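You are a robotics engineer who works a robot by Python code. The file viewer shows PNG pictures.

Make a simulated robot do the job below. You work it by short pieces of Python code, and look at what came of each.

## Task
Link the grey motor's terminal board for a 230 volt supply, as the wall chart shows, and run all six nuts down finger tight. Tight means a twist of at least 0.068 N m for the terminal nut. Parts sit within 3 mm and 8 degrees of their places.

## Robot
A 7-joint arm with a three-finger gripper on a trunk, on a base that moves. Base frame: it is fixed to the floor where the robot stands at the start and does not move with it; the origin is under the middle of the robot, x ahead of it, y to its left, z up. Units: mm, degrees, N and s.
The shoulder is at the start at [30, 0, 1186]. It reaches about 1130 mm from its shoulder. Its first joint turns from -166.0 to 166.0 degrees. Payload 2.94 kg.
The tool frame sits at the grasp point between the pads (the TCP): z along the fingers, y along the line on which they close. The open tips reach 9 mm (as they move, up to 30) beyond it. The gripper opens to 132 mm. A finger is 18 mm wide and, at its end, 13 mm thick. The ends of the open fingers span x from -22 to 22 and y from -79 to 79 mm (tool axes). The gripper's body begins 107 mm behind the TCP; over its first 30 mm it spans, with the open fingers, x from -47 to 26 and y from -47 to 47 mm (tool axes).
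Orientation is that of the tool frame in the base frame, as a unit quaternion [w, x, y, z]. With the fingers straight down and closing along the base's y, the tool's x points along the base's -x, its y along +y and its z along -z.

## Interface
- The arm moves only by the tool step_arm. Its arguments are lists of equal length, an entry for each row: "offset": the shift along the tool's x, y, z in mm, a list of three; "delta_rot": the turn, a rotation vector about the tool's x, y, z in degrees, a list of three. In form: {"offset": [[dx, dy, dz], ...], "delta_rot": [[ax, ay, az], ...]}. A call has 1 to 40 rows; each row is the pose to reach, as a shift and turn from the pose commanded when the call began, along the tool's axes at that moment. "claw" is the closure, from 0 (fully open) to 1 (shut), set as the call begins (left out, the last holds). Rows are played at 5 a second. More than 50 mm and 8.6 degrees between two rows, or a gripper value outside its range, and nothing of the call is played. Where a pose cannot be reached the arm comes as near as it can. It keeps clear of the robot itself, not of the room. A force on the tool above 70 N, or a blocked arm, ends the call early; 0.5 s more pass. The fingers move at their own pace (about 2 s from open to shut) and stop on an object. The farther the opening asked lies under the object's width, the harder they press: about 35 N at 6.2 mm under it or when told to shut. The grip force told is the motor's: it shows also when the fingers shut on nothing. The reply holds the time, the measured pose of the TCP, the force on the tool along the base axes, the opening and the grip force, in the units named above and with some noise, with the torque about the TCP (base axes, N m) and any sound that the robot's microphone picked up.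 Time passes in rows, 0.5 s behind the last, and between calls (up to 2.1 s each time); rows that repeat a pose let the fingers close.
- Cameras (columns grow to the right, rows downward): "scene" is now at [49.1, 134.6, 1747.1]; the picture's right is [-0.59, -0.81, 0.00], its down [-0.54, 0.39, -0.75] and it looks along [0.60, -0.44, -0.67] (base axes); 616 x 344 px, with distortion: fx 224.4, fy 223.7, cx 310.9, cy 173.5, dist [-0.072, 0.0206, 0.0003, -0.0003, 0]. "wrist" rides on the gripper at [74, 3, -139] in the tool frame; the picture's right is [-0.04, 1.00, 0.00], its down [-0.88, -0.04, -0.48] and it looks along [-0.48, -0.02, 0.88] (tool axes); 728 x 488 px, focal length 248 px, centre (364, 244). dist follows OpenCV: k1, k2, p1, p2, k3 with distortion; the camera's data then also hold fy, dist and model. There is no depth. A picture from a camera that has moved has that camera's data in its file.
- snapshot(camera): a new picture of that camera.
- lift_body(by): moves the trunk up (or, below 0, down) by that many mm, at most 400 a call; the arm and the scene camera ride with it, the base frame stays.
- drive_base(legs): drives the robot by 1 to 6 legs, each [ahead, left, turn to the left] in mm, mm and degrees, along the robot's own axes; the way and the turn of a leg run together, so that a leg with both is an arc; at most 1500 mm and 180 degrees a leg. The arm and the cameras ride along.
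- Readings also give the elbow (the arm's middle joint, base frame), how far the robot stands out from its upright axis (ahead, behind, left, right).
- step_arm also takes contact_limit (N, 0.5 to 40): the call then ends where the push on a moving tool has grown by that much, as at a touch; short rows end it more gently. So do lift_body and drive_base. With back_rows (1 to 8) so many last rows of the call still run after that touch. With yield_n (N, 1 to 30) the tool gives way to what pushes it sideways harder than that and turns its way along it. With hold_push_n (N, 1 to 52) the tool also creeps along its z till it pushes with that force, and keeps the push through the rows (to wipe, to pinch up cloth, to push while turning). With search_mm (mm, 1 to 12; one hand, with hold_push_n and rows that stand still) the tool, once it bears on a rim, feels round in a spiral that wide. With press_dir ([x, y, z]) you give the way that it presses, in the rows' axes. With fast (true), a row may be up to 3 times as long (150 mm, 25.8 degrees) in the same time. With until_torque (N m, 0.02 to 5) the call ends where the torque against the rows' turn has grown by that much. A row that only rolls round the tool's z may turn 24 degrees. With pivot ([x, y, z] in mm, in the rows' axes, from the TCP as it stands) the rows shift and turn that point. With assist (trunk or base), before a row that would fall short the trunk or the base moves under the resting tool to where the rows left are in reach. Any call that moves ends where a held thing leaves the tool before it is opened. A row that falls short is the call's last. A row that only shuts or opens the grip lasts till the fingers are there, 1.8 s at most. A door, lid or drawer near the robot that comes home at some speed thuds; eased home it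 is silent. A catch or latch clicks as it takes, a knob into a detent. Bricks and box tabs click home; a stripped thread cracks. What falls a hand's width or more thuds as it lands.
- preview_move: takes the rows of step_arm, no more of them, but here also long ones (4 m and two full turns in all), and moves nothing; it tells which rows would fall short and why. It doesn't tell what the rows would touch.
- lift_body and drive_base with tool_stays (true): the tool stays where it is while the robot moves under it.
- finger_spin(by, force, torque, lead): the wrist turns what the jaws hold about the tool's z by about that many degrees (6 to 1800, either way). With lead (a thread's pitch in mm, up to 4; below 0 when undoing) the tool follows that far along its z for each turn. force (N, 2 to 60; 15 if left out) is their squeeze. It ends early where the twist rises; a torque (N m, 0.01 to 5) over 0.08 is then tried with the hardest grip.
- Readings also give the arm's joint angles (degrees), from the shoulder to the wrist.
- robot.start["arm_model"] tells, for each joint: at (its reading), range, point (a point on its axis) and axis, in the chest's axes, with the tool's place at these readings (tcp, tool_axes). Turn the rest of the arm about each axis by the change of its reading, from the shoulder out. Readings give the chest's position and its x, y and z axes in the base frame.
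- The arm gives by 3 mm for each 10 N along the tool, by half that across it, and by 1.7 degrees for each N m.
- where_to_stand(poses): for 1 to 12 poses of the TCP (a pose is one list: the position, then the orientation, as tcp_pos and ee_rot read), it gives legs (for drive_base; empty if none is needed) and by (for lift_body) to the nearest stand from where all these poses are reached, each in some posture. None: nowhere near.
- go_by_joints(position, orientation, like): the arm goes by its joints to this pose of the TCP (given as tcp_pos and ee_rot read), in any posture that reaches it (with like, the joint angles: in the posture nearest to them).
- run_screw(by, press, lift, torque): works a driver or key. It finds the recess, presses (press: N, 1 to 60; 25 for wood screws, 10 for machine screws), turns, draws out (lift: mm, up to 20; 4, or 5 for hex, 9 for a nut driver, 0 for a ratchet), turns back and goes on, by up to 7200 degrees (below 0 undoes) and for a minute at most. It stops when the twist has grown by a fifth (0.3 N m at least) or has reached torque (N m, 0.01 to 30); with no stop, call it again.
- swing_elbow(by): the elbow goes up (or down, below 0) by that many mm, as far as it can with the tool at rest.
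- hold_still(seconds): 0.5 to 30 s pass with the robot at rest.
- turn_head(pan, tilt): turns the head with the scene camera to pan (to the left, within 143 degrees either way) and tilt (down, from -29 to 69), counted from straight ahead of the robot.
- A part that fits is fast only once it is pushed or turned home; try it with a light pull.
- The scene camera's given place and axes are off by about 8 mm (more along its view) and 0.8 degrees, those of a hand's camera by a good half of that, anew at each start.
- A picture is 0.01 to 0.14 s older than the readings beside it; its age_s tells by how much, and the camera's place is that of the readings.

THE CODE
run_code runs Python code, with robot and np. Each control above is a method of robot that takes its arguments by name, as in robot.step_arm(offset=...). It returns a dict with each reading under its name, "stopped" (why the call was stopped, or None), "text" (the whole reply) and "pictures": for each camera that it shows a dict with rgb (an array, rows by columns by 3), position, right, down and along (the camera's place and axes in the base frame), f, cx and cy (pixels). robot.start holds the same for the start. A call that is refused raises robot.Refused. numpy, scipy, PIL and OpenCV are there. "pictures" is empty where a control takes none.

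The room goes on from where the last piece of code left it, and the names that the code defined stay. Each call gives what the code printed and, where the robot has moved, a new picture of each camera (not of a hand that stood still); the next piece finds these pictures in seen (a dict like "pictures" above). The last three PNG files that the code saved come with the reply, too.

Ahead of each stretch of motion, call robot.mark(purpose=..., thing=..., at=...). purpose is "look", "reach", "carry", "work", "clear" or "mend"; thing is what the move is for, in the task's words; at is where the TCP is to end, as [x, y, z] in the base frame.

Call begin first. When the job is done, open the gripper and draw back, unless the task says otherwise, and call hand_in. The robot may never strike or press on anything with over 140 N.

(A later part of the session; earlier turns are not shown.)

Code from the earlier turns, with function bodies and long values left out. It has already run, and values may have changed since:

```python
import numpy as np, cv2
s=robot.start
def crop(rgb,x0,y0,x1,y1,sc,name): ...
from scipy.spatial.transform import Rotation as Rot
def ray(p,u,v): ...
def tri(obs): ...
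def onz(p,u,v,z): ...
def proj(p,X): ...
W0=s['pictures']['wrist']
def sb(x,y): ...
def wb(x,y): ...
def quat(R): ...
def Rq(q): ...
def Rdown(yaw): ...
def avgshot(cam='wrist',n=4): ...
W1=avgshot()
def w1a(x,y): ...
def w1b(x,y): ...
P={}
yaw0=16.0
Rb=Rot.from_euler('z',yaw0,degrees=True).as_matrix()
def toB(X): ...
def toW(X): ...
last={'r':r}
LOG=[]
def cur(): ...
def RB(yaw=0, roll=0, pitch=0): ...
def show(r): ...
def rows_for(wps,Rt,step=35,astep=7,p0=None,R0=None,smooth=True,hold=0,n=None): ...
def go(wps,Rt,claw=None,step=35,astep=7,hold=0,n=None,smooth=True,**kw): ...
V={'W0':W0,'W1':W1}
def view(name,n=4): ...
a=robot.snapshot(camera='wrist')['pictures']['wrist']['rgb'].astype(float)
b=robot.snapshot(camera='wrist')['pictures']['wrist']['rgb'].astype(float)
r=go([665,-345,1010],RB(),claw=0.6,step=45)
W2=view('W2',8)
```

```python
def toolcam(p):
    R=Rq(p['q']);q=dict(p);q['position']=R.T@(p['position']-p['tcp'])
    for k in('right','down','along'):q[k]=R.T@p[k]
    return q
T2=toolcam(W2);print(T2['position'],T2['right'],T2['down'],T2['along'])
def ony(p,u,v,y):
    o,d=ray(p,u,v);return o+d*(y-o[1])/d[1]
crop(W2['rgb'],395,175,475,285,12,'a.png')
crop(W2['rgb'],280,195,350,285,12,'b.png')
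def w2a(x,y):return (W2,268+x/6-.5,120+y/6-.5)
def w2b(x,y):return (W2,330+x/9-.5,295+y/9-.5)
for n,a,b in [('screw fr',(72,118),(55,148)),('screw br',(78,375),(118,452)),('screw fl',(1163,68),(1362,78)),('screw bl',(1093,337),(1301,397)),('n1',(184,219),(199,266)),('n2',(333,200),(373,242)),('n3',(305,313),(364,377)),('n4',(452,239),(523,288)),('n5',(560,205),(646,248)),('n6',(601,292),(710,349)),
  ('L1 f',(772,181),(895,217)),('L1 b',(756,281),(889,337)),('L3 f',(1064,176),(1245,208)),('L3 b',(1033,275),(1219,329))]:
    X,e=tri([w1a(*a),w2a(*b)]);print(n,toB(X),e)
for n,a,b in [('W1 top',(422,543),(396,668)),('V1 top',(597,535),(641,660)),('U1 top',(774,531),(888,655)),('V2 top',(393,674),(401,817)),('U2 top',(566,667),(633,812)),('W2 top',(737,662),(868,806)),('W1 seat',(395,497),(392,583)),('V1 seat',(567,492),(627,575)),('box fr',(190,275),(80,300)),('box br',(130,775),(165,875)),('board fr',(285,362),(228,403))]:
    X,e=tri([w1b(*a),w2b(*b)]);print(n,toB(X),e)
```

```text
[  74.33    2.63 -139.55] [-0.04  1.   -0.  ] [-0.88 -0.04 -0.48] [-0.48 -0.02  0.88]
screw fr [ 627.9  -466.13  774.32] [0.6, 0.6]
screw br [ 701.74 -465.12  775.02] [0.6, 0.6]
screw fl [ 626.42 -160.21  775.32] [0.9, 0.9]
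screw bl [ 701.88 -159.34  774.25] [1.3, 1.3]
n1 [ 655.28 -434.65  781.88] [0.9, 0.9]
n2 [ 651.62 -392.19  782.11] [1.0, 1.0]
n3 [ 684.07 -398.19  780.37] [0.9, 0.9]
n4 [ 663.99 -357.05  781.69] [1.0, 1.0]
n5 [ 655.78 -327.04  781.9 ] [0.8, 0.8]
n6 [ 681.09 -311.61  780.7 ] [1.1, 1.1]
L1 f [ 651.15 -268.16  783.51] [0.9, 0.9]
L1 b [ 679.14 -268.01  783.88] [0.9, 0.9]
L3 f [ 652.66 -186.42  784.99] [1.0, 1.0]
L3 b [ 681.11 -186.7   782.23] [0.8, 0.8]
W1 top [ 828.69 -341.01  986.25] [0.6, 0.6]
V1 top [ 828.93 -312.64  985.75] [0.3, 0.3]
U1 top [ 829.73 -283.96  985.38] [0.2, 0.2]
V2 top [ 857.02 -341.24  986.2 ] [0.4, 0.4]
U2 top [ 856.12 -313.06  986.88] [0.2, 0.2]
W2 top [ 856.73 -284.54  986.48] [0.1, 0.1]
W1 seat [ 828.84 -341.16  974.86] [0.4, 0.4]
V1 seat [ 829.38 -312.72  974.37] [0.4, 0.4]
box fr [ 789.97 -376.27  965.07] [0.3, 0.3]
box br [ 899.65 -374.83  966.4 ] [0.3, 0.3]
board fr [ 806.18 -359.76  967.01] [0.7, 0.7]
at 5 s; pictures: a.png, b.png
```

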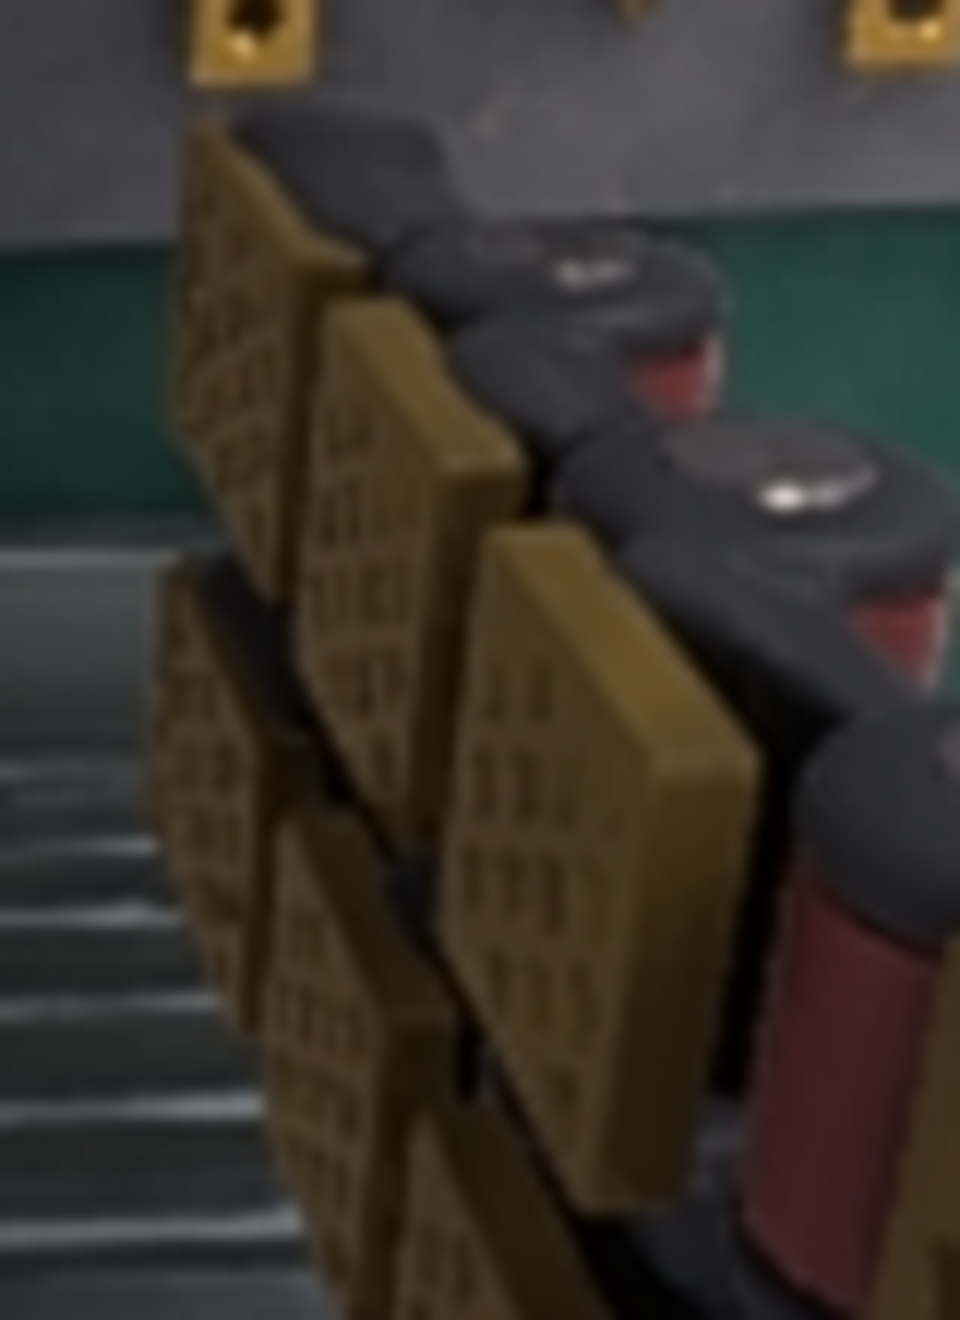

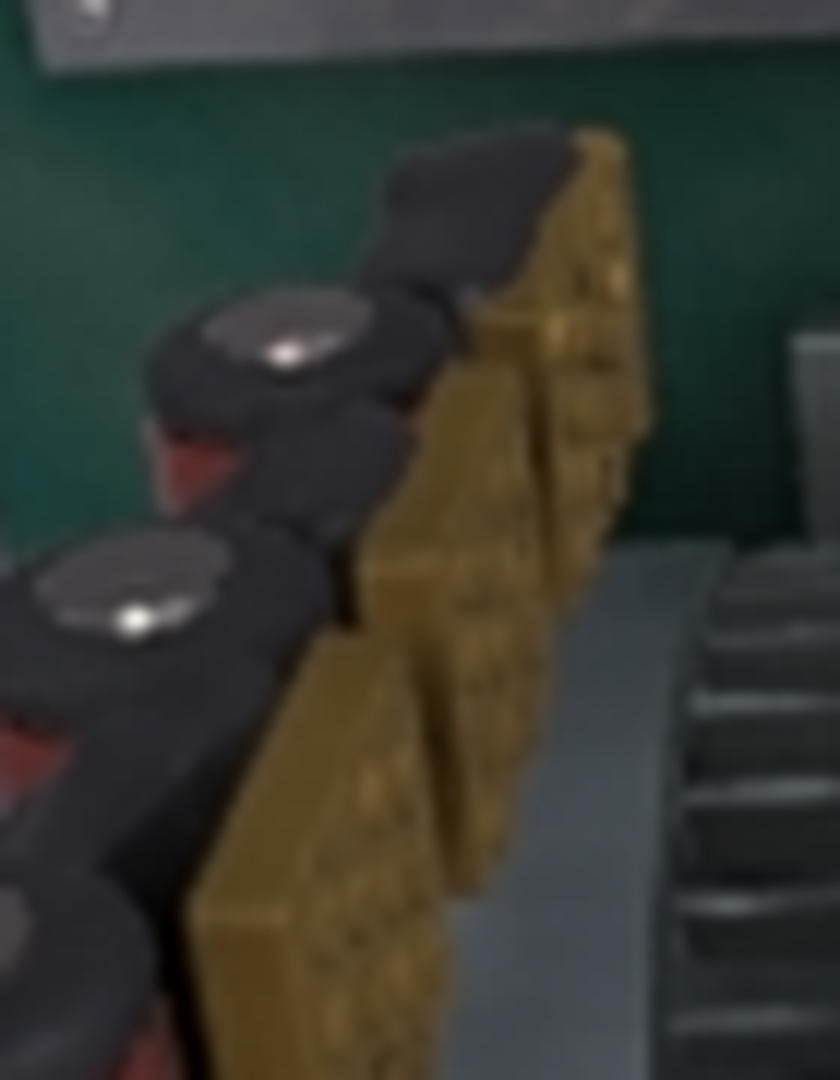

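```python
def fa(x,y):return (T2,395+x/12-.5,175+y/12-.5)
def fb(x,y):return (T2,280+x/12-.5,195+y/12-.5)
def onk(p,u,v,k,val):
    o,d=ray(p,u,v);return o+d*(val-o[k])/d[k]
for n,a,x in [('A tip near',fa(190,128),22),('A tip far',fa(172,425),4),('A base near',fa(298,270),22),('A base far',fa(272,605),4),('B tip near',fa(165,572),-4),('B tip far',fa(142,830),-22),('B base near',fa(265,745),-4),('B base far',fa(240,1030),-22),
   ('T tip near',fb(625,135),9),('T tip far',fb(652,430),-9),('T base near',fb(548,322),9),('T base far',fb(565,620),-9),('A outer tip',fa(440,135),22),('T outer tip',fb(390,165),9),('A knuckle',fa(725,300),22),('T knuckle',fb(145,390),9)]:
    print(n,'x known',onk(*a,0,x),' z=28',onk(*a,2,28),' y',onk(*a,1,26.15 if n[0]!='T' else -26.15))
```

```text
A tip near x known [22.   36.17 47.44]  z=28 [27.44 32.68 28.  ]  y [37.63 26.15 -8.41]
A tip far x known [ 4.   34.97 42.31]  z=28 [ 9.53 32.42 28.  ]  y [23.17 26.15 -7.27]
A base near x known [22.   37.23 18.33]  z=28 [18.8  39.35 28.  ]  y [ 38.76  26.15 -32.23]
A base far x known [ 4.   35.99 13.75]  z=28 [-2.54 39.09 28.  ]  y [ 24.74  26.15 -31.47]
B tip near x known [-4.   33.99 36.97]  z=28 [-0.02 32.4  28.  ]  y [15.59 26.15 -7.18]
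B tip far x known [-22.    32.93  35.25]  z=28 [-18.01  31.67  28.  ]  y [-0.44 26.15 -3.87]
B base near x known [-4.   35.74 12.08]  z=28 [-12.23  39.22  28.  ]  y [ 18.69  26.15 -31.84]
B base far x known [-22.    34.92  10.11]  z=28 [-33.51  38.78  28.  ]  y [  4.17  26.15 -30.54]
T tip near x known [  9.   -25.2   45.38]  z=28 [ 15.14 -22.59  28.  ]  y [  6.78 -26.15  51.67]
T tip far x known [ -9.   -24.53  38.3 ]  z=28 [ -4.18 -22.96  28.  ]  y [-13.96 -26.15  48.89]
T base near x known [  9.   -26.1   14.74]  z=28 [  3.38 -28.57  28.  ]  y [  8.88 -26.15  15.02]
T base far x known [ -9.   -26.95  12.62]  z=28 [-17.42 -29.95  28.  ]  y [ -6.73 -26.15   8.48]
A outer tip x known [22.   51.01 43.39]  z=28 [26.4  46.93 28.  ]  y [ 48.89  26.15 -50.61]
T outer tip x known [  9.   -39.95  41.58]  z=28 [ 13.9  -36.75  28.  ]  y [ 30.17 -26.15 -17.11]
A knuckle x known [22.   57.97 10.4 ]  z=28 [15.86 64.46 28.  ]  y [ 52.09  26.15 -75.82]
T knuckle x known [  9.   -47.12   7.63]  z=28 [ -0.04 -54.    28.  ]  y [ 36.53 -26.15 -54.4 ]
at 5 s; pictures: none, as the robot has not moved
```

```python
from scipy.optimize import least_squares
obsF=[(fa(190,128),'xo',1,'t'),(fa(172,425),'xi',1,'t'),(fa(298,270),'xo',1,'b'),(fa(272,605),'xi',1,'b'),(fa(165,572),'-xi',1,'t'),(fa(142,830),'-xo',1,'t'),(fa(265,745),'-xi',1,'b'),(fa(240,1030),'-xo',1,'b'),
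 (fb(625,135),'xt',-1,'t'),(fb(652,430),'-xt',-1,'t'),(fb(548,322),'xt',-1,'b'),(fb(565,620),'-xt',-1,'b')]
def camc(p,d,w):
    q=dict(p);Rw=Rot.from_rotvec(w,degrees=True).as_matrix();q['position']=p['position']+d
    for k in('right','down','along'):q[k]=Rw@p[k]
    return q
def resF(x):
    d=x[:3];w=x[3:6];zt,zb,yt,yb,xo,xi,xt=x[6:]
    c=camc(T2,d,w);out=[]
    for (p,u,v),xs,sy,tb in obsF:
        xx={'xo':xo,'xi':xi,'xt':xt}[xs.lstrip('-')]*(-1 if xs[0]=='-' else 1)
        X=[xx,sy*(yt if tb=='t' else yb),zt if tb=='t' else zb]
        out+=list((proj(c,X)-[u,v])/0.5)
    out+=list(d/4)+list(w/0.35)+[(yt-26.15)/1,(xo-22)/.5,(xt-9)/.5,(xo-xi-2*xt)/.1]
    return np.array(out)
o=least_squares(resF,[0,0,0,0,0,0,28,5,26,27,22,4,9]);print(o.x,o.cost);print(np.sqrt(np.diag(np.linalg.inv(o.jac.T@o.jac))));print(o.fun)
```

```text
[-5.87 -4.69 -0.    0.17 -0.26 -0.43 23.99 -0.3  26.94 28.44 22.07  4.27  8.91] 12.893858533516484
[1.43 0.82 4.   0.26 0.33 0.18 5.09 4.79 0.51 0.54 0.39 0.18 0.18]
[-0.68  0.29 -0.39  1.02  0.1  -0.63  0.29 -0.5  -0.43 -1.13  1.06 -0.67 -0.37  0.82  0.28  0.79 -0.28  2.06  0.08 -0.9  -1.53 -1.07  1.89  0.1  -1.47 -1.17
 -0.    0.48 -0.73 -1.24  0.79  0.15 -0.18 -0.17]
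at 5 s; pictures: none, as the robot has not moved
```

```python
r=go([671,-272.8,850],RB(),claw=0.82,step=45)
W3=view('W3',8)
crop(W3['rgb'],200,90,560,290,4,'a.png')
crop(W3['rgb'],330,140,490,240,9,'b.png')
```

```text
t 7.0 B [ 673.01 -273.4   849.4 ] rot [-0.11  0.02 -0.02] F [-0.4  -1.03  0.6 ] T [-0.04  0.02 -0.04] gap 23.1 gf 0.0 stop None
    ["joints allow a turn about the tool's z of: [170.0, -160.0]"]
at 7 s; pictures: scene, wrist, a.png, b.png
```

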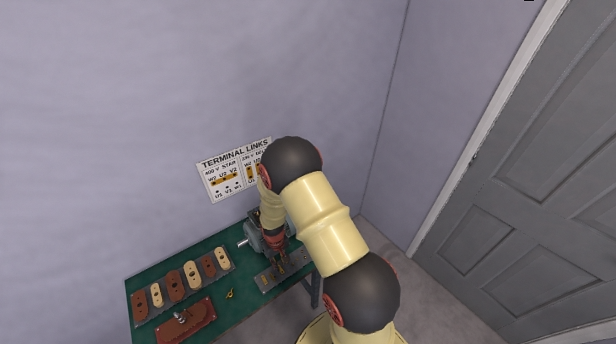

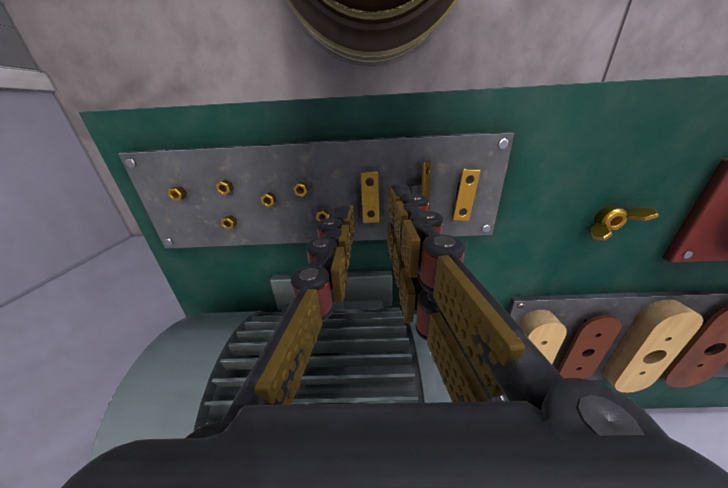

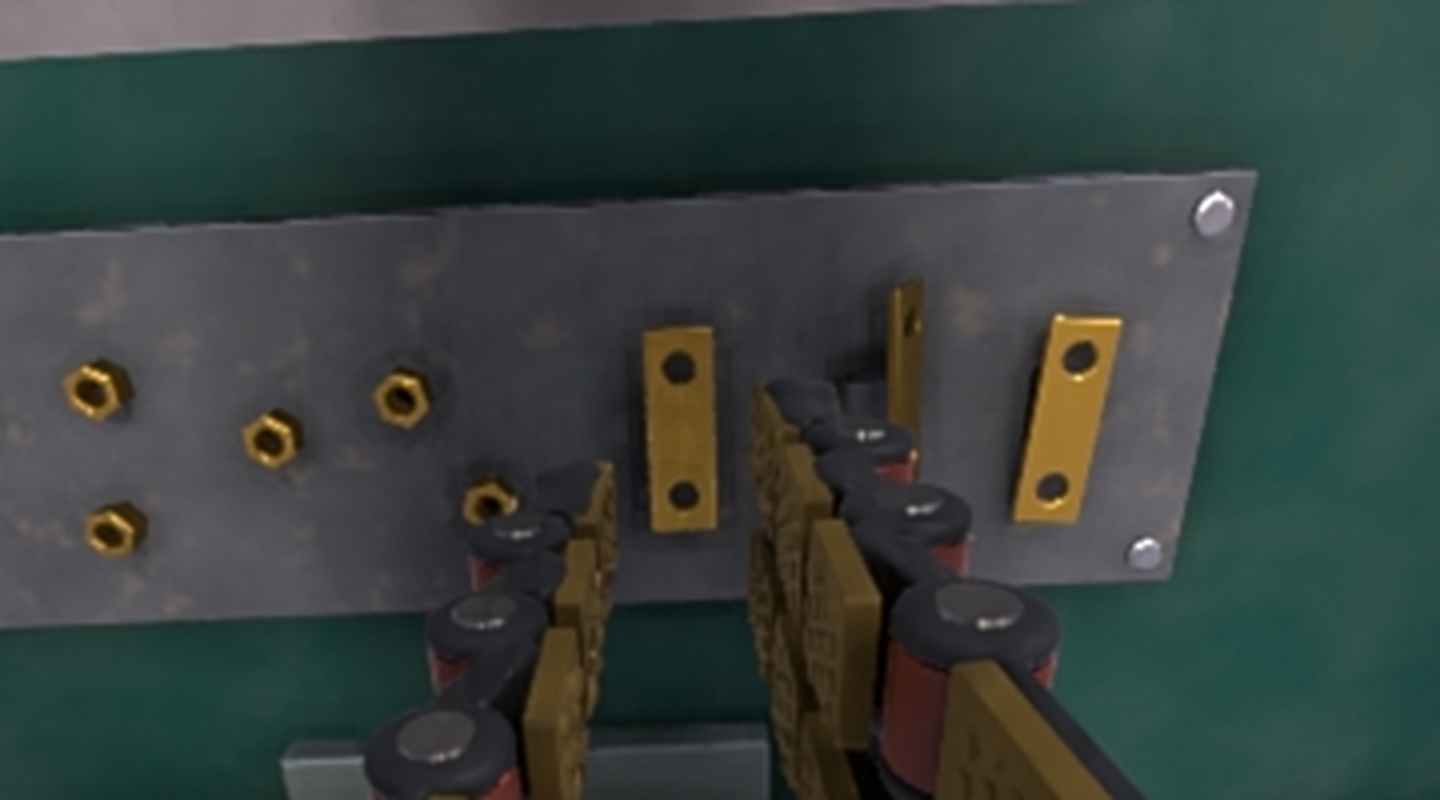

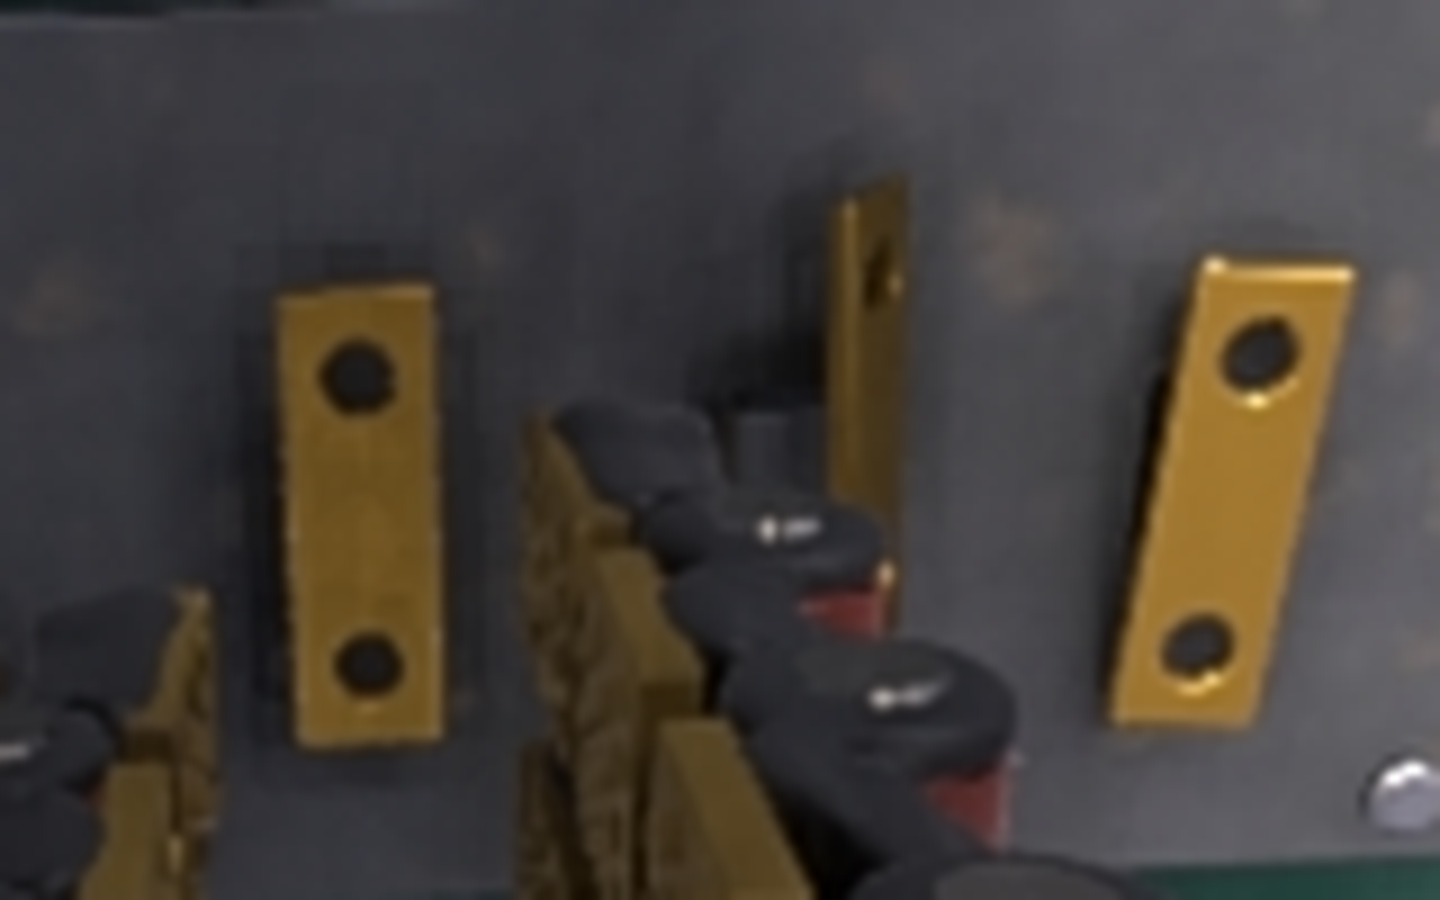

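```python
W0['tcp']=np.array(s['tcp_pos'],float);W0['q']=s['ee_rot']
W1['tcp']=np.array([742.3,-305.3,1154.9]);W1['q']=[-0.001,-0.142,0.99,0.001]
OBS=[]  # (view, name, u, v)
def add(vn,x0,y0,sc,d):
    for n,(x,y) in d.items(): OBS.append((vn,n,x0+x/sc-.5,y0+y/sc-.5))
add('W1',370,135,7,{'sfr':(72,118),'sbr':(78,375),'sfl':(1163,68),'sbl':(1093,337),'n1':(184,219),'n2':(333,200),'n3':(305,313),'n4':(452,239),'n5':(560,205),'n6':(601,292),'L1f':(772,181),'L1b':(756,281),'L3f':(1064,176),'L3b':(1033,275),'tfr':(41,97),'tbr':(50,407),'tfl':(1196,40),'tbl':(1110,358)})
add('W2',268,120,6,{'sfr':(55,148),'sbr':(118,452),'sfl':(1362,78),'sbl':(1301,397),'n1':(199,266),'n2':(373,242),'n3':(364,377),'n4':(523,288),'n5':(646,248),'n6':(710,349),'L1f':(895,217),'L1b':(889,337),'L3f':(1245,208),'L3b':(1219,329),'tfr':(18,117),'tbr':(93,486),'tfl':(1399,43),'tbl':(1325,426)})
add('W3',200,90,4,{'sfl':(1213,213),'sbl':(1144,553),'n2':(91,393),'n3':(110,534),'n4':(268,442),'n5':(401,400),'n6':(487,505),'tfl':(1257,171),'tbl':(1171,578)})
add('W3',330,140,9,{'L1f':(358,379),'L1b':(369,667),'L3f':(1261,359),'L3b':(1198,652)})
add('W1',425,245,10,{'W1':(422,543),'V1':(597,535),'U1':(774,531),'V2':(393,674),'U2':(566,667),'W2':(737,662)})
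add('W2',330,295,9,{'W1':(396,668),'V1':(641,660),'U1':(888,655),'V2':(401,817),'U2':(633,812),'W2':(868,806)})
crop(W3['rgb'],110,140,350,260,6,'a.png')
for k in V:
    t=toolcam(V[k]);print(k,t['position'],np.round(t['right'],4).tolist(),np.round(t['along'],4).tolist())
def w3b(x,y):return (W3,330+x/9-.5,140+y/9-.5)
print('L1 corners',[toB(onz(*w3b(*c),784)) for c in [(277,298),(435,288),(443,738),(298,747)]])
print('hole',[toB(onz(*w3b(*c),784)) for c in [(321,379),(396,379),(335,667),(403,667)]])
print('L3 corners',[toB(onz(*w3b(*c),784)) for c in [(1203,262),(1357,268),(1254,728),(1110,725)]])
for n,a,b in [('L2 low front',(1108,140),(906,176)),('L2 up front',(1082,152),(835,208)),('blk2 front -l',(1042,228),(738,414))]:
    X,e=tri([w2a(*a),w3b(*b)]);print(n,toB(X),e)
print('blk2',[toB(onz(*w2a(*c),781)) for c in [(1042,228),(1038,306),(1075,306)]])
print('L2 back',toB(onz(*w2a(1074,342),787)),toB(onz(*w2a(1097,315),775)))
```

```text
W0 [  72.88    3.7  -139.35] [-0.0429, 0.9991, 0.001] [-0.4755, -0.0213, 0.8796]
W1 [  72.73    2.9  -140.17] [-0.0449, 0.9991, 0.0001] [-0.474, -0.0214, 0.8803]
W2 [  74.33    2.63 -139.55] [-0.0438, 0.999, -0.0026] [-0.4778, -0.0186, 0.8783]
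W3 [  73.94    1.75 -140.38] [-0.0431, 0.9991, -0.0009] [-0.4746, -0.0197, 0.88]
L1 corners [array([ 643.64, -276.56,  784.  ]), array([ 643.37, -262.21,  784.  ]), array([ 687.59, -262.15,  784.  ]), array([ 687.95, -276.69,  784.  ])]
hole [array([ 651.17, -272.87,  784.  ]), array([ 651.47, -265.95,  784.  ]), array([ 679.57, -272.66,  784.  ]), array([ 679.85, -265.97,  784.  ])]
L3 corners [array([ 644.05, -193.02,  784.  ]), array([ 645.19, -179.07,  784.  ]), array([ 689.98, -181.29,  784.  ]), array([ 689.04, -195.68,  784.  ])]
L2 low front [ 634.94 -221.1   787.04] [0.1, 0.1]
L2 up front [ 636.8  -227.8   790.32] [0.1, 0.1]
blk2 front -l [ 652.19 -236.83  797.05] [0.4, 0.4]
blk2 [array([ 654.73, -232.38,  781.  ]), array([ 673.04, -231.45,  781.  ]), array([ 673.44, -222.4 ,  781.  ])]
L2 back [ 680.72 -223.58  787.  ] [ 677.25 -214.74  775.  ]
at 7 s; pictures: a.png
```

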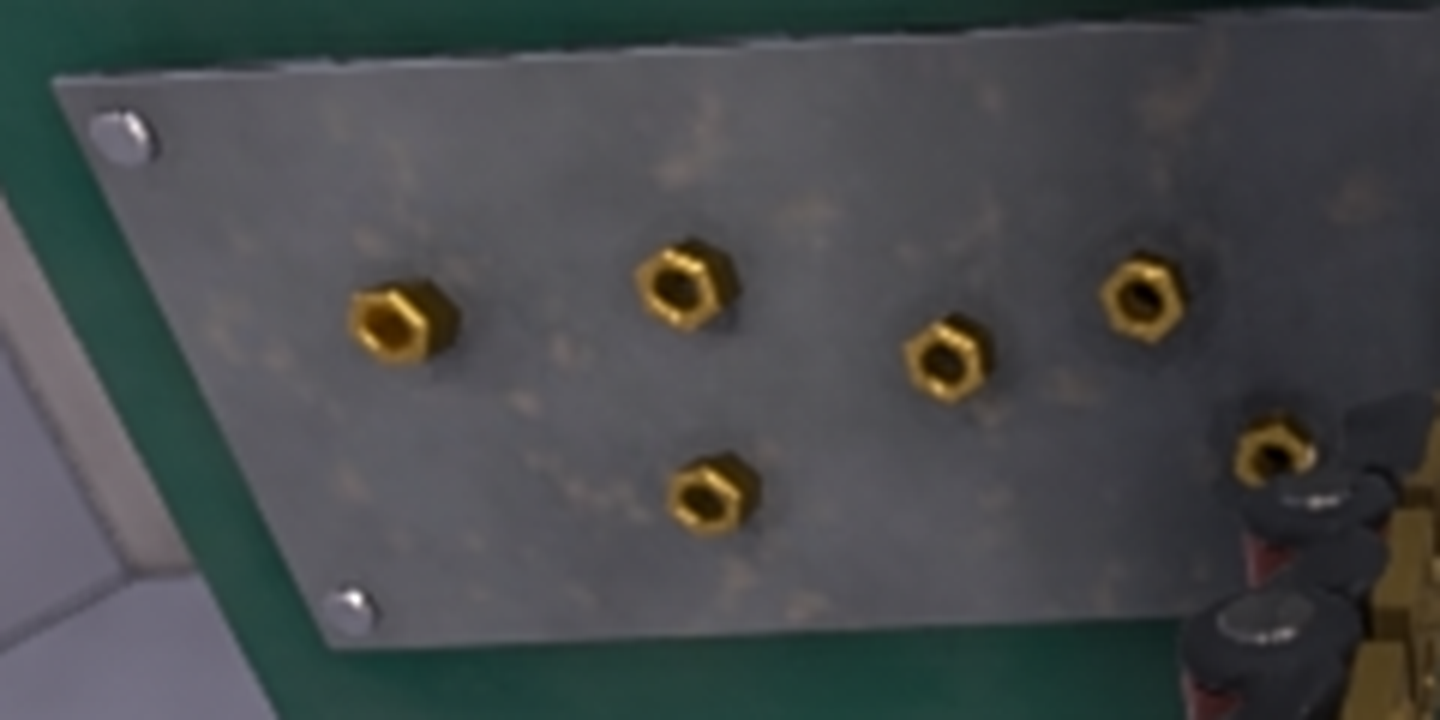

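```python
add('W3',110,140,6,{'sfr':(120,138),'sbr':(348,610),'n1':(386,324),'tfr':(52,79),'tbr':(333,650)})
def Rcam(p):
    M=np.stack([p['right'],p['down'],p['along']],1);U,_,Vt=np.linalg.svd(M);return U@Vt
# nominal camera in tool
RCT=Rot.from_matrix([Rq(V[k]['q']).T@Rcam(V[k]) for k in V]).mean().as_matrix()
PCT=np.mean([toolcam(V[k])['position'] for k in V],0);print(PCT,RCT)
def toolfromcam(p):
    R=Rcam(p)@RCT.T;return p['position']-R@PCT,R
def truecam(p,d,w,f=None,dp=np.zeros(3),dw=np.zeros(3),src='cam'):
    t,R=toolfromcam(p) if src=='cam' else (p['tcp'],Rq(p['q']))
    t=t+dp;R=Rot.from_rotvec(dw,degrees=True).as_matrix()@R
    Rc=R@Rot.from_rotvec(w,degrees=True).as_matrix()@RCT
    return {'position':t+R@(PCT+d),'right':Rc[:,0],'down':Rc[:,1],'along':Rc[:,2],'f':f or p['f'],'cx':364.0+CO[0],'cy':244.0+CO[1]}
CO=[0,0]
def BA(src='cam',sp=0.01,sw=0.001,obs=None,sf=0.01,verbose=True):
    obs=obs or OBS
    names=sorted({o[1] for o in obs});vs=sorted({o[0] for o in obs})
    X0=np.array([tri([(V[o[0]],o[2],o[3]) for o in obs if o[1]==n])[0] for n in names])
    def res(x):
        w=x[:3];f=x[3];dv=x[4:4+6*len(vs)].reshape(-1,6);X=x[4+6*len(vs):].reshape(-1,3)
        cams={v:truecam(V[v],np.zeros(3),w,f,dv[i,:3],dv[i,3:],src) for i,v in enumerate(vs)}
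        out=[(proj(cams[o[0]],X[names.index(o[1])])-o[2:4])/0.25 for o in obs]
        return np.r_[np.concatenate(out),w/0.4,(f-247.5)/sf,(dv[:,:3]/sp).ravel(),(dv[:,3:]/sw).ravel()]
    o=least_squares(res,np.r_[0,0,0,247.5,np.zeros(6*len(vs)),X0.ravel()],x_scale='jac')
    print(src,'cost',o.cost,'n',2*len(obs)-3*len(names),'w',o.x[:3],'f',o.x[3]);
    if verbose: print(o.x[4:4+6*len(vs)].reshape(-1,6))
    return dict(zip(names,o.x[4+6*len(vs):].reshape(-1,3))),o
X,o=BA('cam',verbose=False);X2,o=BA('tcp',verbose=False);X3,o=BA('cam',sp=.5,sw=.05,sf=1)
for n in X: print(n,toB(X[n]),toB(X2[n]),toB(X3[n]))
```

```text
[  73.47    2.75 -139.87] [[-0.04 -0.88 -0.48]
 [ 1.   -0.04 -0.02]
 [-0.   -0.48  0.88]]
cam cost 48.97632127528826 n 60 w [ 0.23 -1.   -1.63] f 247.49952953497603
tcp cost 73.44603563544672 n 60 w [ 0.17 -1.1  -1.57] f 247.50084523133398
cam cost 22.466079186230274 n 60 w [ 0.06 -0.08 -0.32] f 247.32931495543622
[[-0.34  0.22 -0.17  0.    0.01  0.  ]
 [ 0.7  -0.39  0.45 -0.01 -0.02  0.  ]
 [-0.36  0.17 -0.28  0.01  0.01  0.  ]]
L1b [ 681.71 -267.84  788.93] [ 682.88 -267.02  788.05] [ 678.35 -268.87  787.1 ]
L1f [ 654.03 -268.73  787.79] [ 655.19 -267.85  786.56] [ 650.58 -269.13  786.41]
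L3b [ 680.9  -188.4   789.58] [ 681.5  -188.18  790.61] [ 679.28 -189.36  788.21]
L3f [ 653.39 -186.95  787.62] [ 654.01 -186.92  789.13] [ 651.69 -187.39  786.96]
U1 [ 827.14 -278.9   991.73] [ 826.39 -279.37  993.03] [ 825.85 -284.51  989.09]
U2 [ 854.56 -306.74  993.33] [ 854.02 -306.98  994.38] [ 852.49 -312.92  990.25]
V1 [ 827.46 -307.14  991.88] [ 826.82 -307.43  993.1 ] [ 825.5  -312.69  989.19]
V2 [ 856.56 -334.54  992.53] [ 856.11 -334.66  993.52] [ 853.81 -340.69  989.37]
W1 [ 828.29 -335.17  992.15] [ 827.75 -335.3   993.28] [ 825.66 -340.66  989.4 ]
W2 [ 854.06 -278.6   993.11] [ 853.46 -278.99  994.21] [ 852.66 -284.85  990.08]
n1 [ 662.17 -433.68  787.59] [ 663.23 -433.63  786.04] [ 655.   -434.67  785.44]
n2 [ 657.84 -391.7   786.81] [ 658.94 -391.43  785.25] [ 651.6  -392.47  784.87]
n3 [ 689.9  -396.76  787.1 ] [ 691.09 -396.49  785.78] [ 683.62 -398.27  784.66]
n4 [ 668.89 -356.64  787.23] [ 670.06 -356.18  785.81] [ 663.47 -357.57  785.26]
n5 [ 660.21 -327.03  786.72] [ 661.38 -326.42  785.27] [ 655.44 -327.69  784.98]
n6 [ 684.38 -311.33  786.52] [ 685.59 -310.66  785.37] [ 680.   -312.5   784.47]
sbl [ 700.77 -160.44  780.59] [ 700.99 -160.83  782.56] [ 699.67 -161.77  778.95]
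sbr [ 709.92 -462.28  782.45] [ 711.09 -462.29  781.18] [ 702.11 -464.4   779.47]
sfl [ 626.96 -162.11  777.95] [ 627.27 -164.49  783.83] [ 625.53 -162.58  779.05]
sfr [ 637.2  -465.45  780.49] [ 638.12 -465.58  778.74] [ 629.13 -465.94  778.61]
tbl [ 708.85 -151.12  777.8 ] [ 708.98 -151.65  779.91] [ 707.94 -152.61  776.04]
tbr [ 719.69 -471.17  778.96] [ 720.88 -471.2   777.74] [ 711.64 -473.52  775.8 ]
tfl [ 619.68 -154.6   776.32] [ 620.05 -157.9   783.59] [ 618.39 -155.21  778.05]
tfr [ 630.31 -473.98  777.47] [ 631.19 -474.15  775.67] [ 621.98 -474.32  775.66]
at 7 s; pictures: none, as the robot has not moved
```

```python
crop(W3['rgb'],325,175,425,275,12,'a.png')
CAL={'p':np.array([68.46,-2.06,-139.55]),'R':Rot.from_rotvec([0.17,-0.26,-0.43],degrees=True).as_matrix()@Rcam(T2)}
def TC(): return {'position':CAL['p'],'right':CAL['R'][:,0],'down':CAL['R'][:,1],'along':CAL['R'][:,2],'f':247.5,'cx':364.,'cy':244.}
for o_ in OBS:
    if o_[0]=='W3' and o_[1] in('L1f','L1b','L3f','L3b'): print(o_[1],onk(TC(),o_[2],o_[3],2,62.9))
def t3b(x,y):return (TC(),330+x/9-.5,140+y/9-.5)
print(onk(*t3b(530,418),2,26),onk(*t3b(207,592),2,26),onk(*t3b(530,745),2,26))
```

```text
L1f [15.3  0.3 62.9]
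L1b [-12.79   0.64  62.9 ]
L3f [14.15 82.2  62.9 ]
L3b [-14.14  80.9   62.9 ]
[21.58 12.71 26.  ] [  8.74 -12.35  26.  ] [-5.2  13.01 26.  ]
at 7 s; pictures: a.png
```

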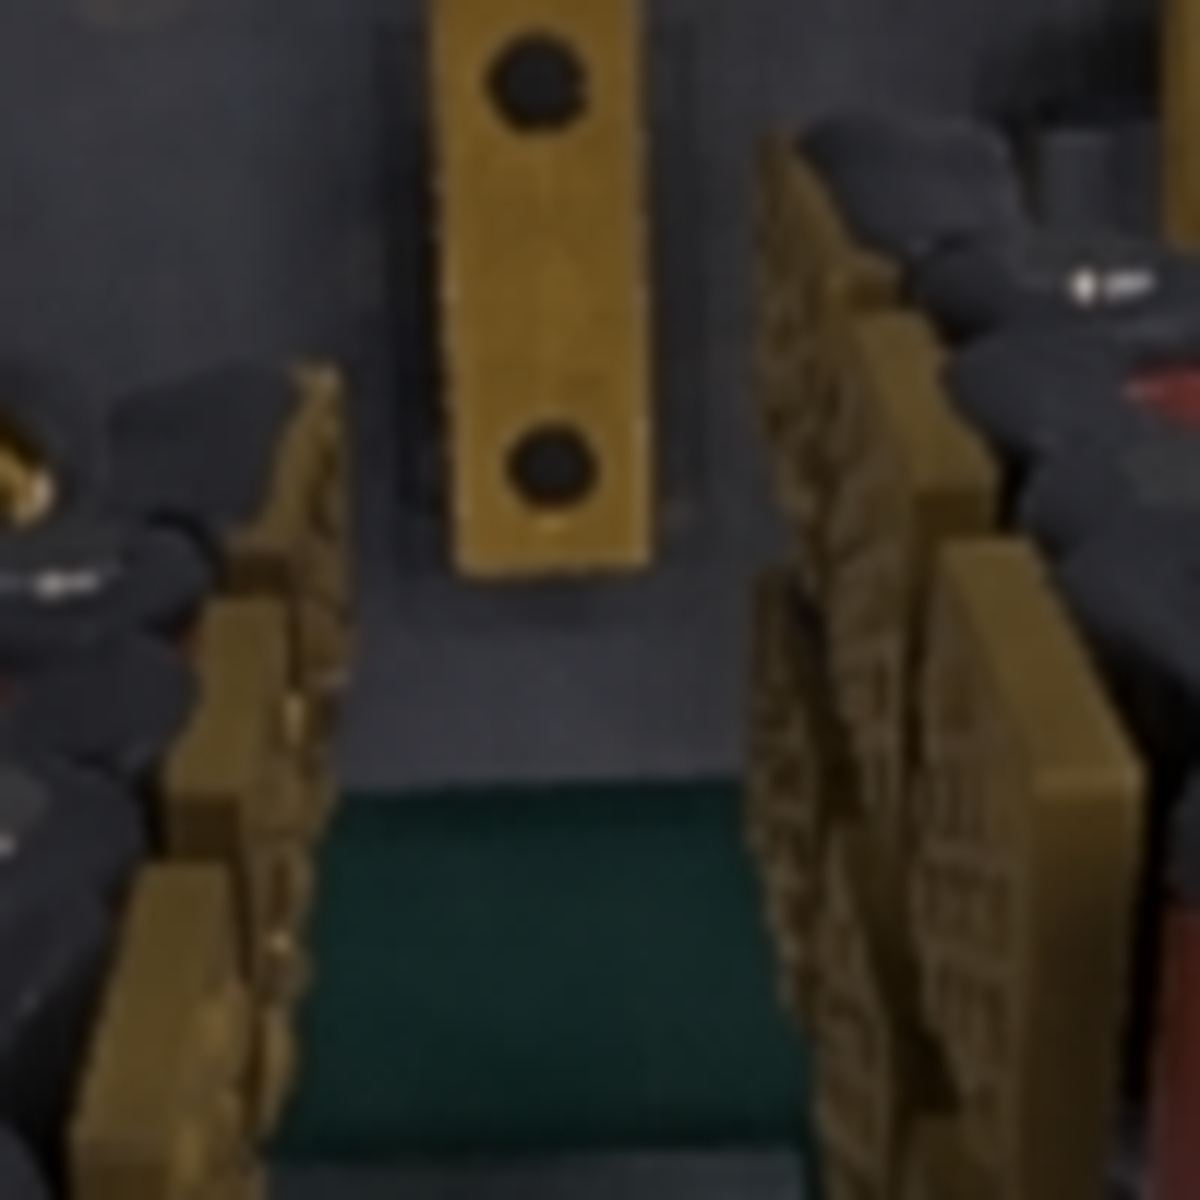

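```python
def rel(offs,rots=None,claw=None,**kw):
    offs=[list(map(float,o)) for o in offs]
    if rots is None: rots=[[0,0,0]]*len(offs)
    rots=[list(map(float,o)) for o in rots]
    if claw is not None: kw['claw']=float(claw)
    r=robot.step_arm(offset=offs,delta_rot=rots,**kw);last['r']=r;LOG.append(r);show(r);return r
zs=[5,10,15,20,25,30,35,39,41.5]+list(np.arange(43,55.1,1.0))
r=rel([[1.25*min(1,z/25),0.47*min(1,z/25),z] for z in zs],contact_limit=2.5)
W4=view('W4',8)
crop(W4['rgb'],300,165,480,285,8,'a.png')
```

```text
t 11.6 B [ 670.95 -272.6   799.5 ] rot [ 0.02  0.11 -0.02] F [-0.74  0.32  2.  ] T [ 0.    0.01 -0.01] gap 23.1 gf 0.0 stop stopped in row 20: the force on the tool changed by as much as was asked; the commanded pose now lies on the row's line, as far along as the tool got
    ["joints allow a turn about the tool's z of: [170.0, -170.0]", "stopped in row 20: the force on the tool changed by as much as was asked; the commanded pose now lies on the row's line, as far along as the tool got"]
at 12 s; pictures: scene, wrist, a.png
```

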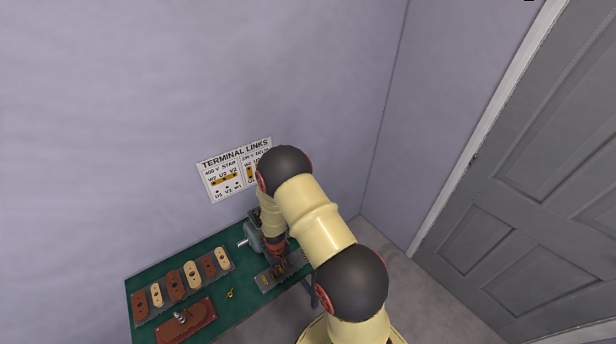

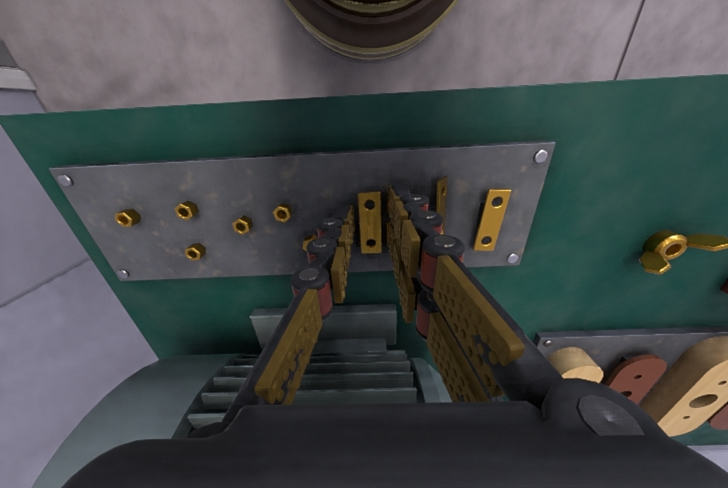

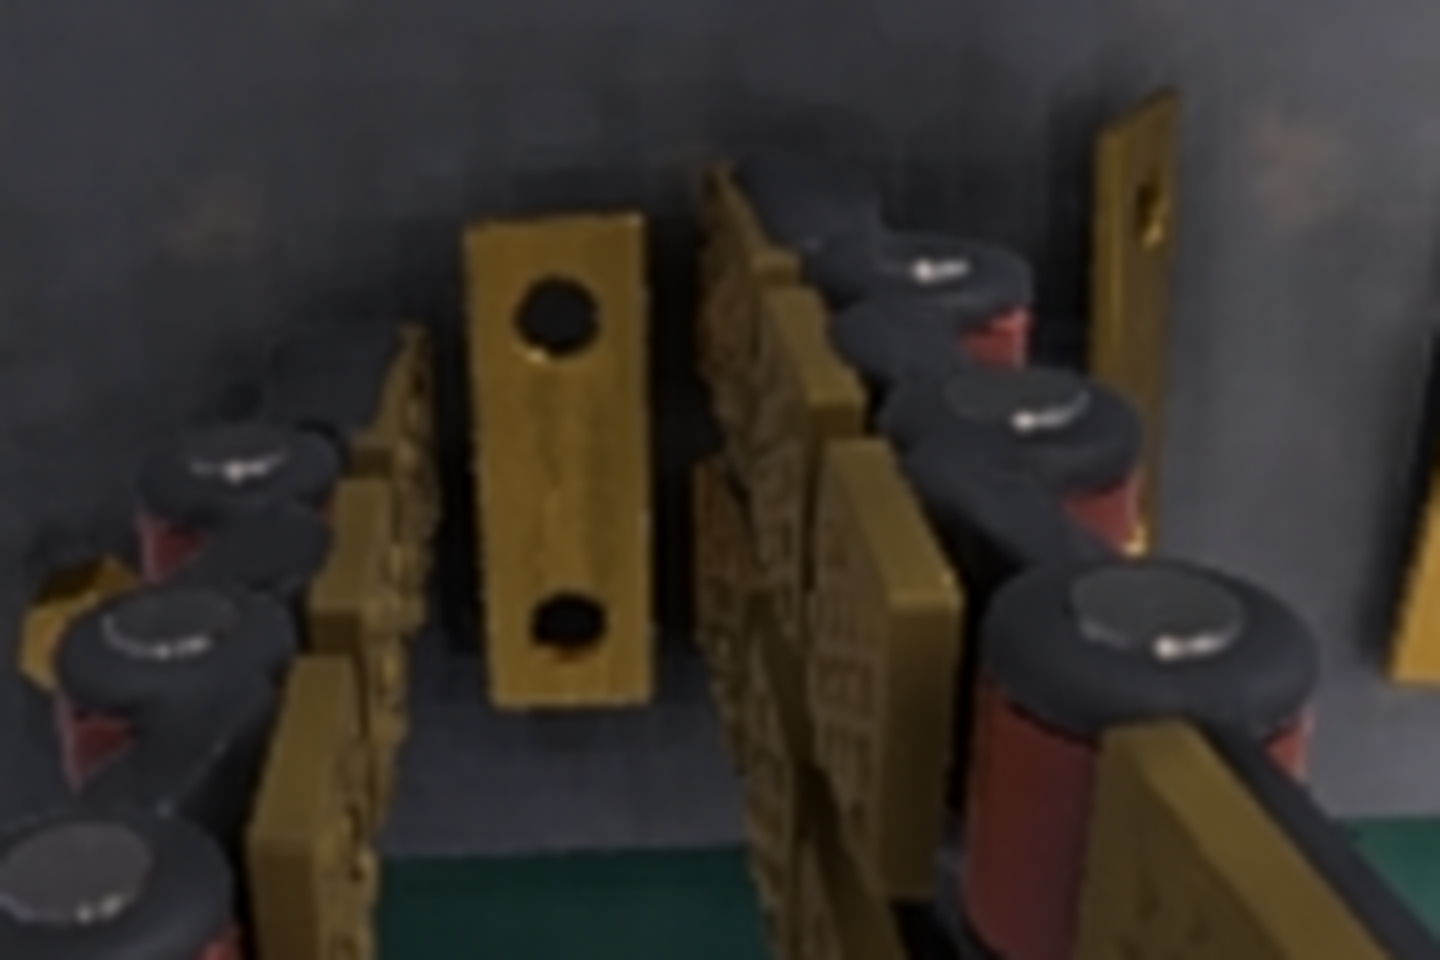

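```python
def cl(gap): return float(np.clip((132.2-gap)/133.05,0,1))
crop(W4['rgb'],100,185,320,275,7,'a.png')
r=rel([[0,0,-3],[0,0,-5.8]]+[[0,0,-5.8]]*3,claw=cl(10.0))
W5=view('W5',8)
crop(W5['rgb'],300,165,480,285,8,'b.png')
```

```text
t 12.8 B [ 669.99 -273.05  806.  ] rot [-0.11  0.02 -0.13] F [ 1.11 -0.11  0.  ] T [-0.02 -0.01  0.01] gap 14.2 gf 14.8 stop None
    ['mean force: [0.19, -0.15, -0.02]', "joints allow a turn about the tool's z of: [170.0, -170.0]"]
at 13 s; pictures: scene, wrist, a.png, b.png
```

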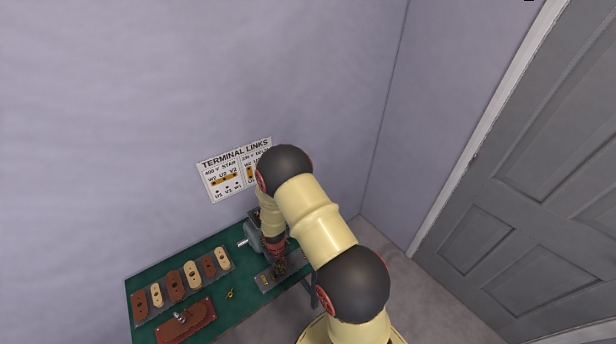

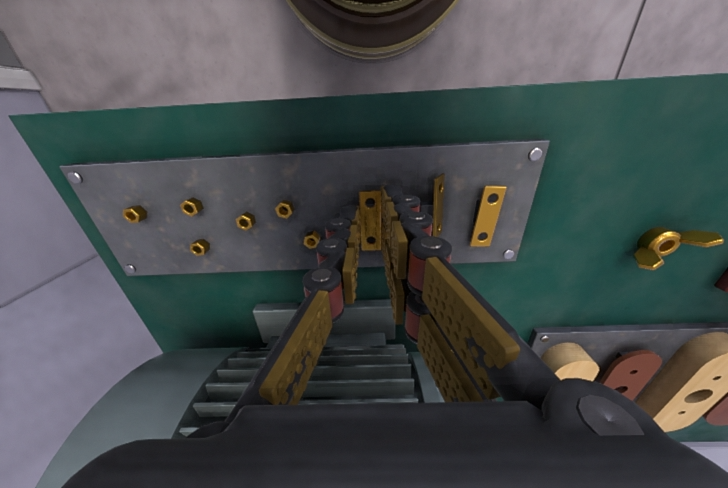

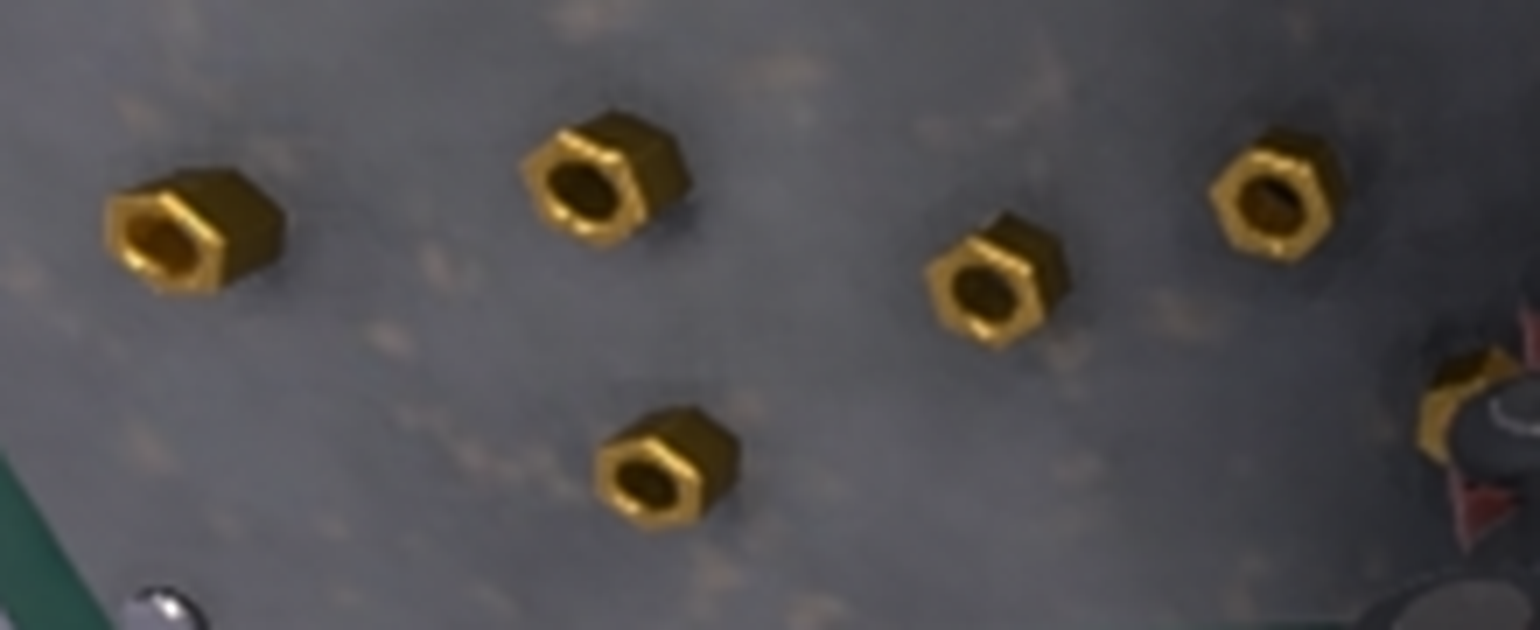

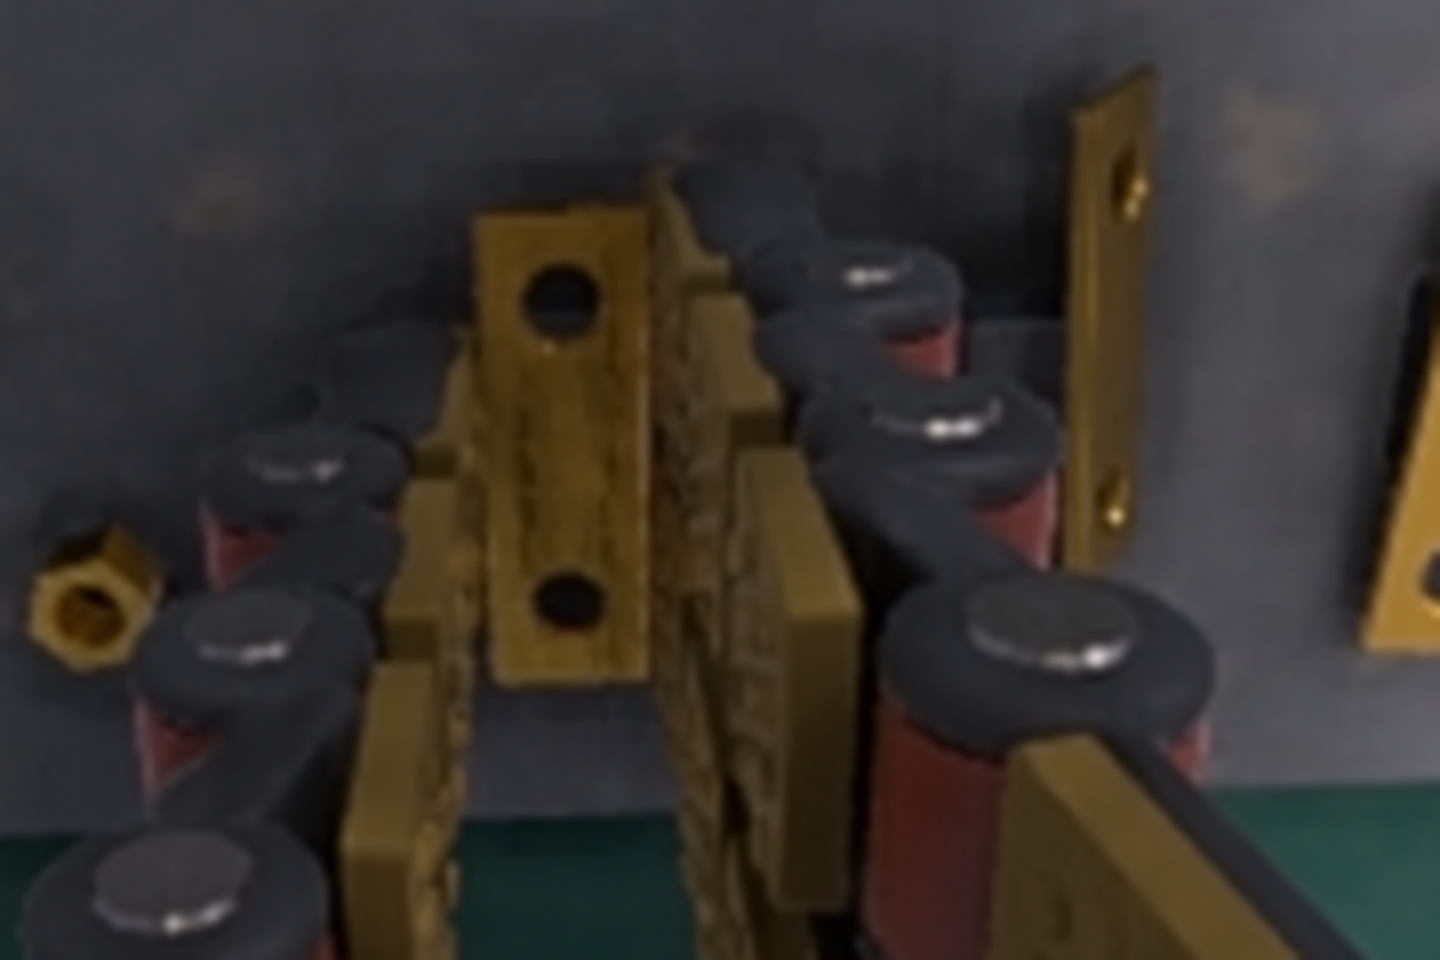

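```python
robot.mark(purpose="carry",thing="first link onto studs W1-V2",at=toW([844.7,-345,1002]).tolist())
r=go([[670,-273,900],[715,-275,1045],[830,-285,1035]],RB(),step=45)
W6=view('W6',8)
crop(W6['rgb'],240,165,440,315,7,'a.png')
```

```text
t 15.9 B [ 831.27 -286.74 1032.1 ] rot [-0.11  0.02 -0.13] F [-0.15 -0.16  0.5 ] T [-0.01 -0.01  0.02] gap 14.2 gf 13.8 stop None
    ["joints allow a turn about the tool's z of: [170.0, -160.0]"]
at 16 s; pictures: scene, wrist, a.png
```

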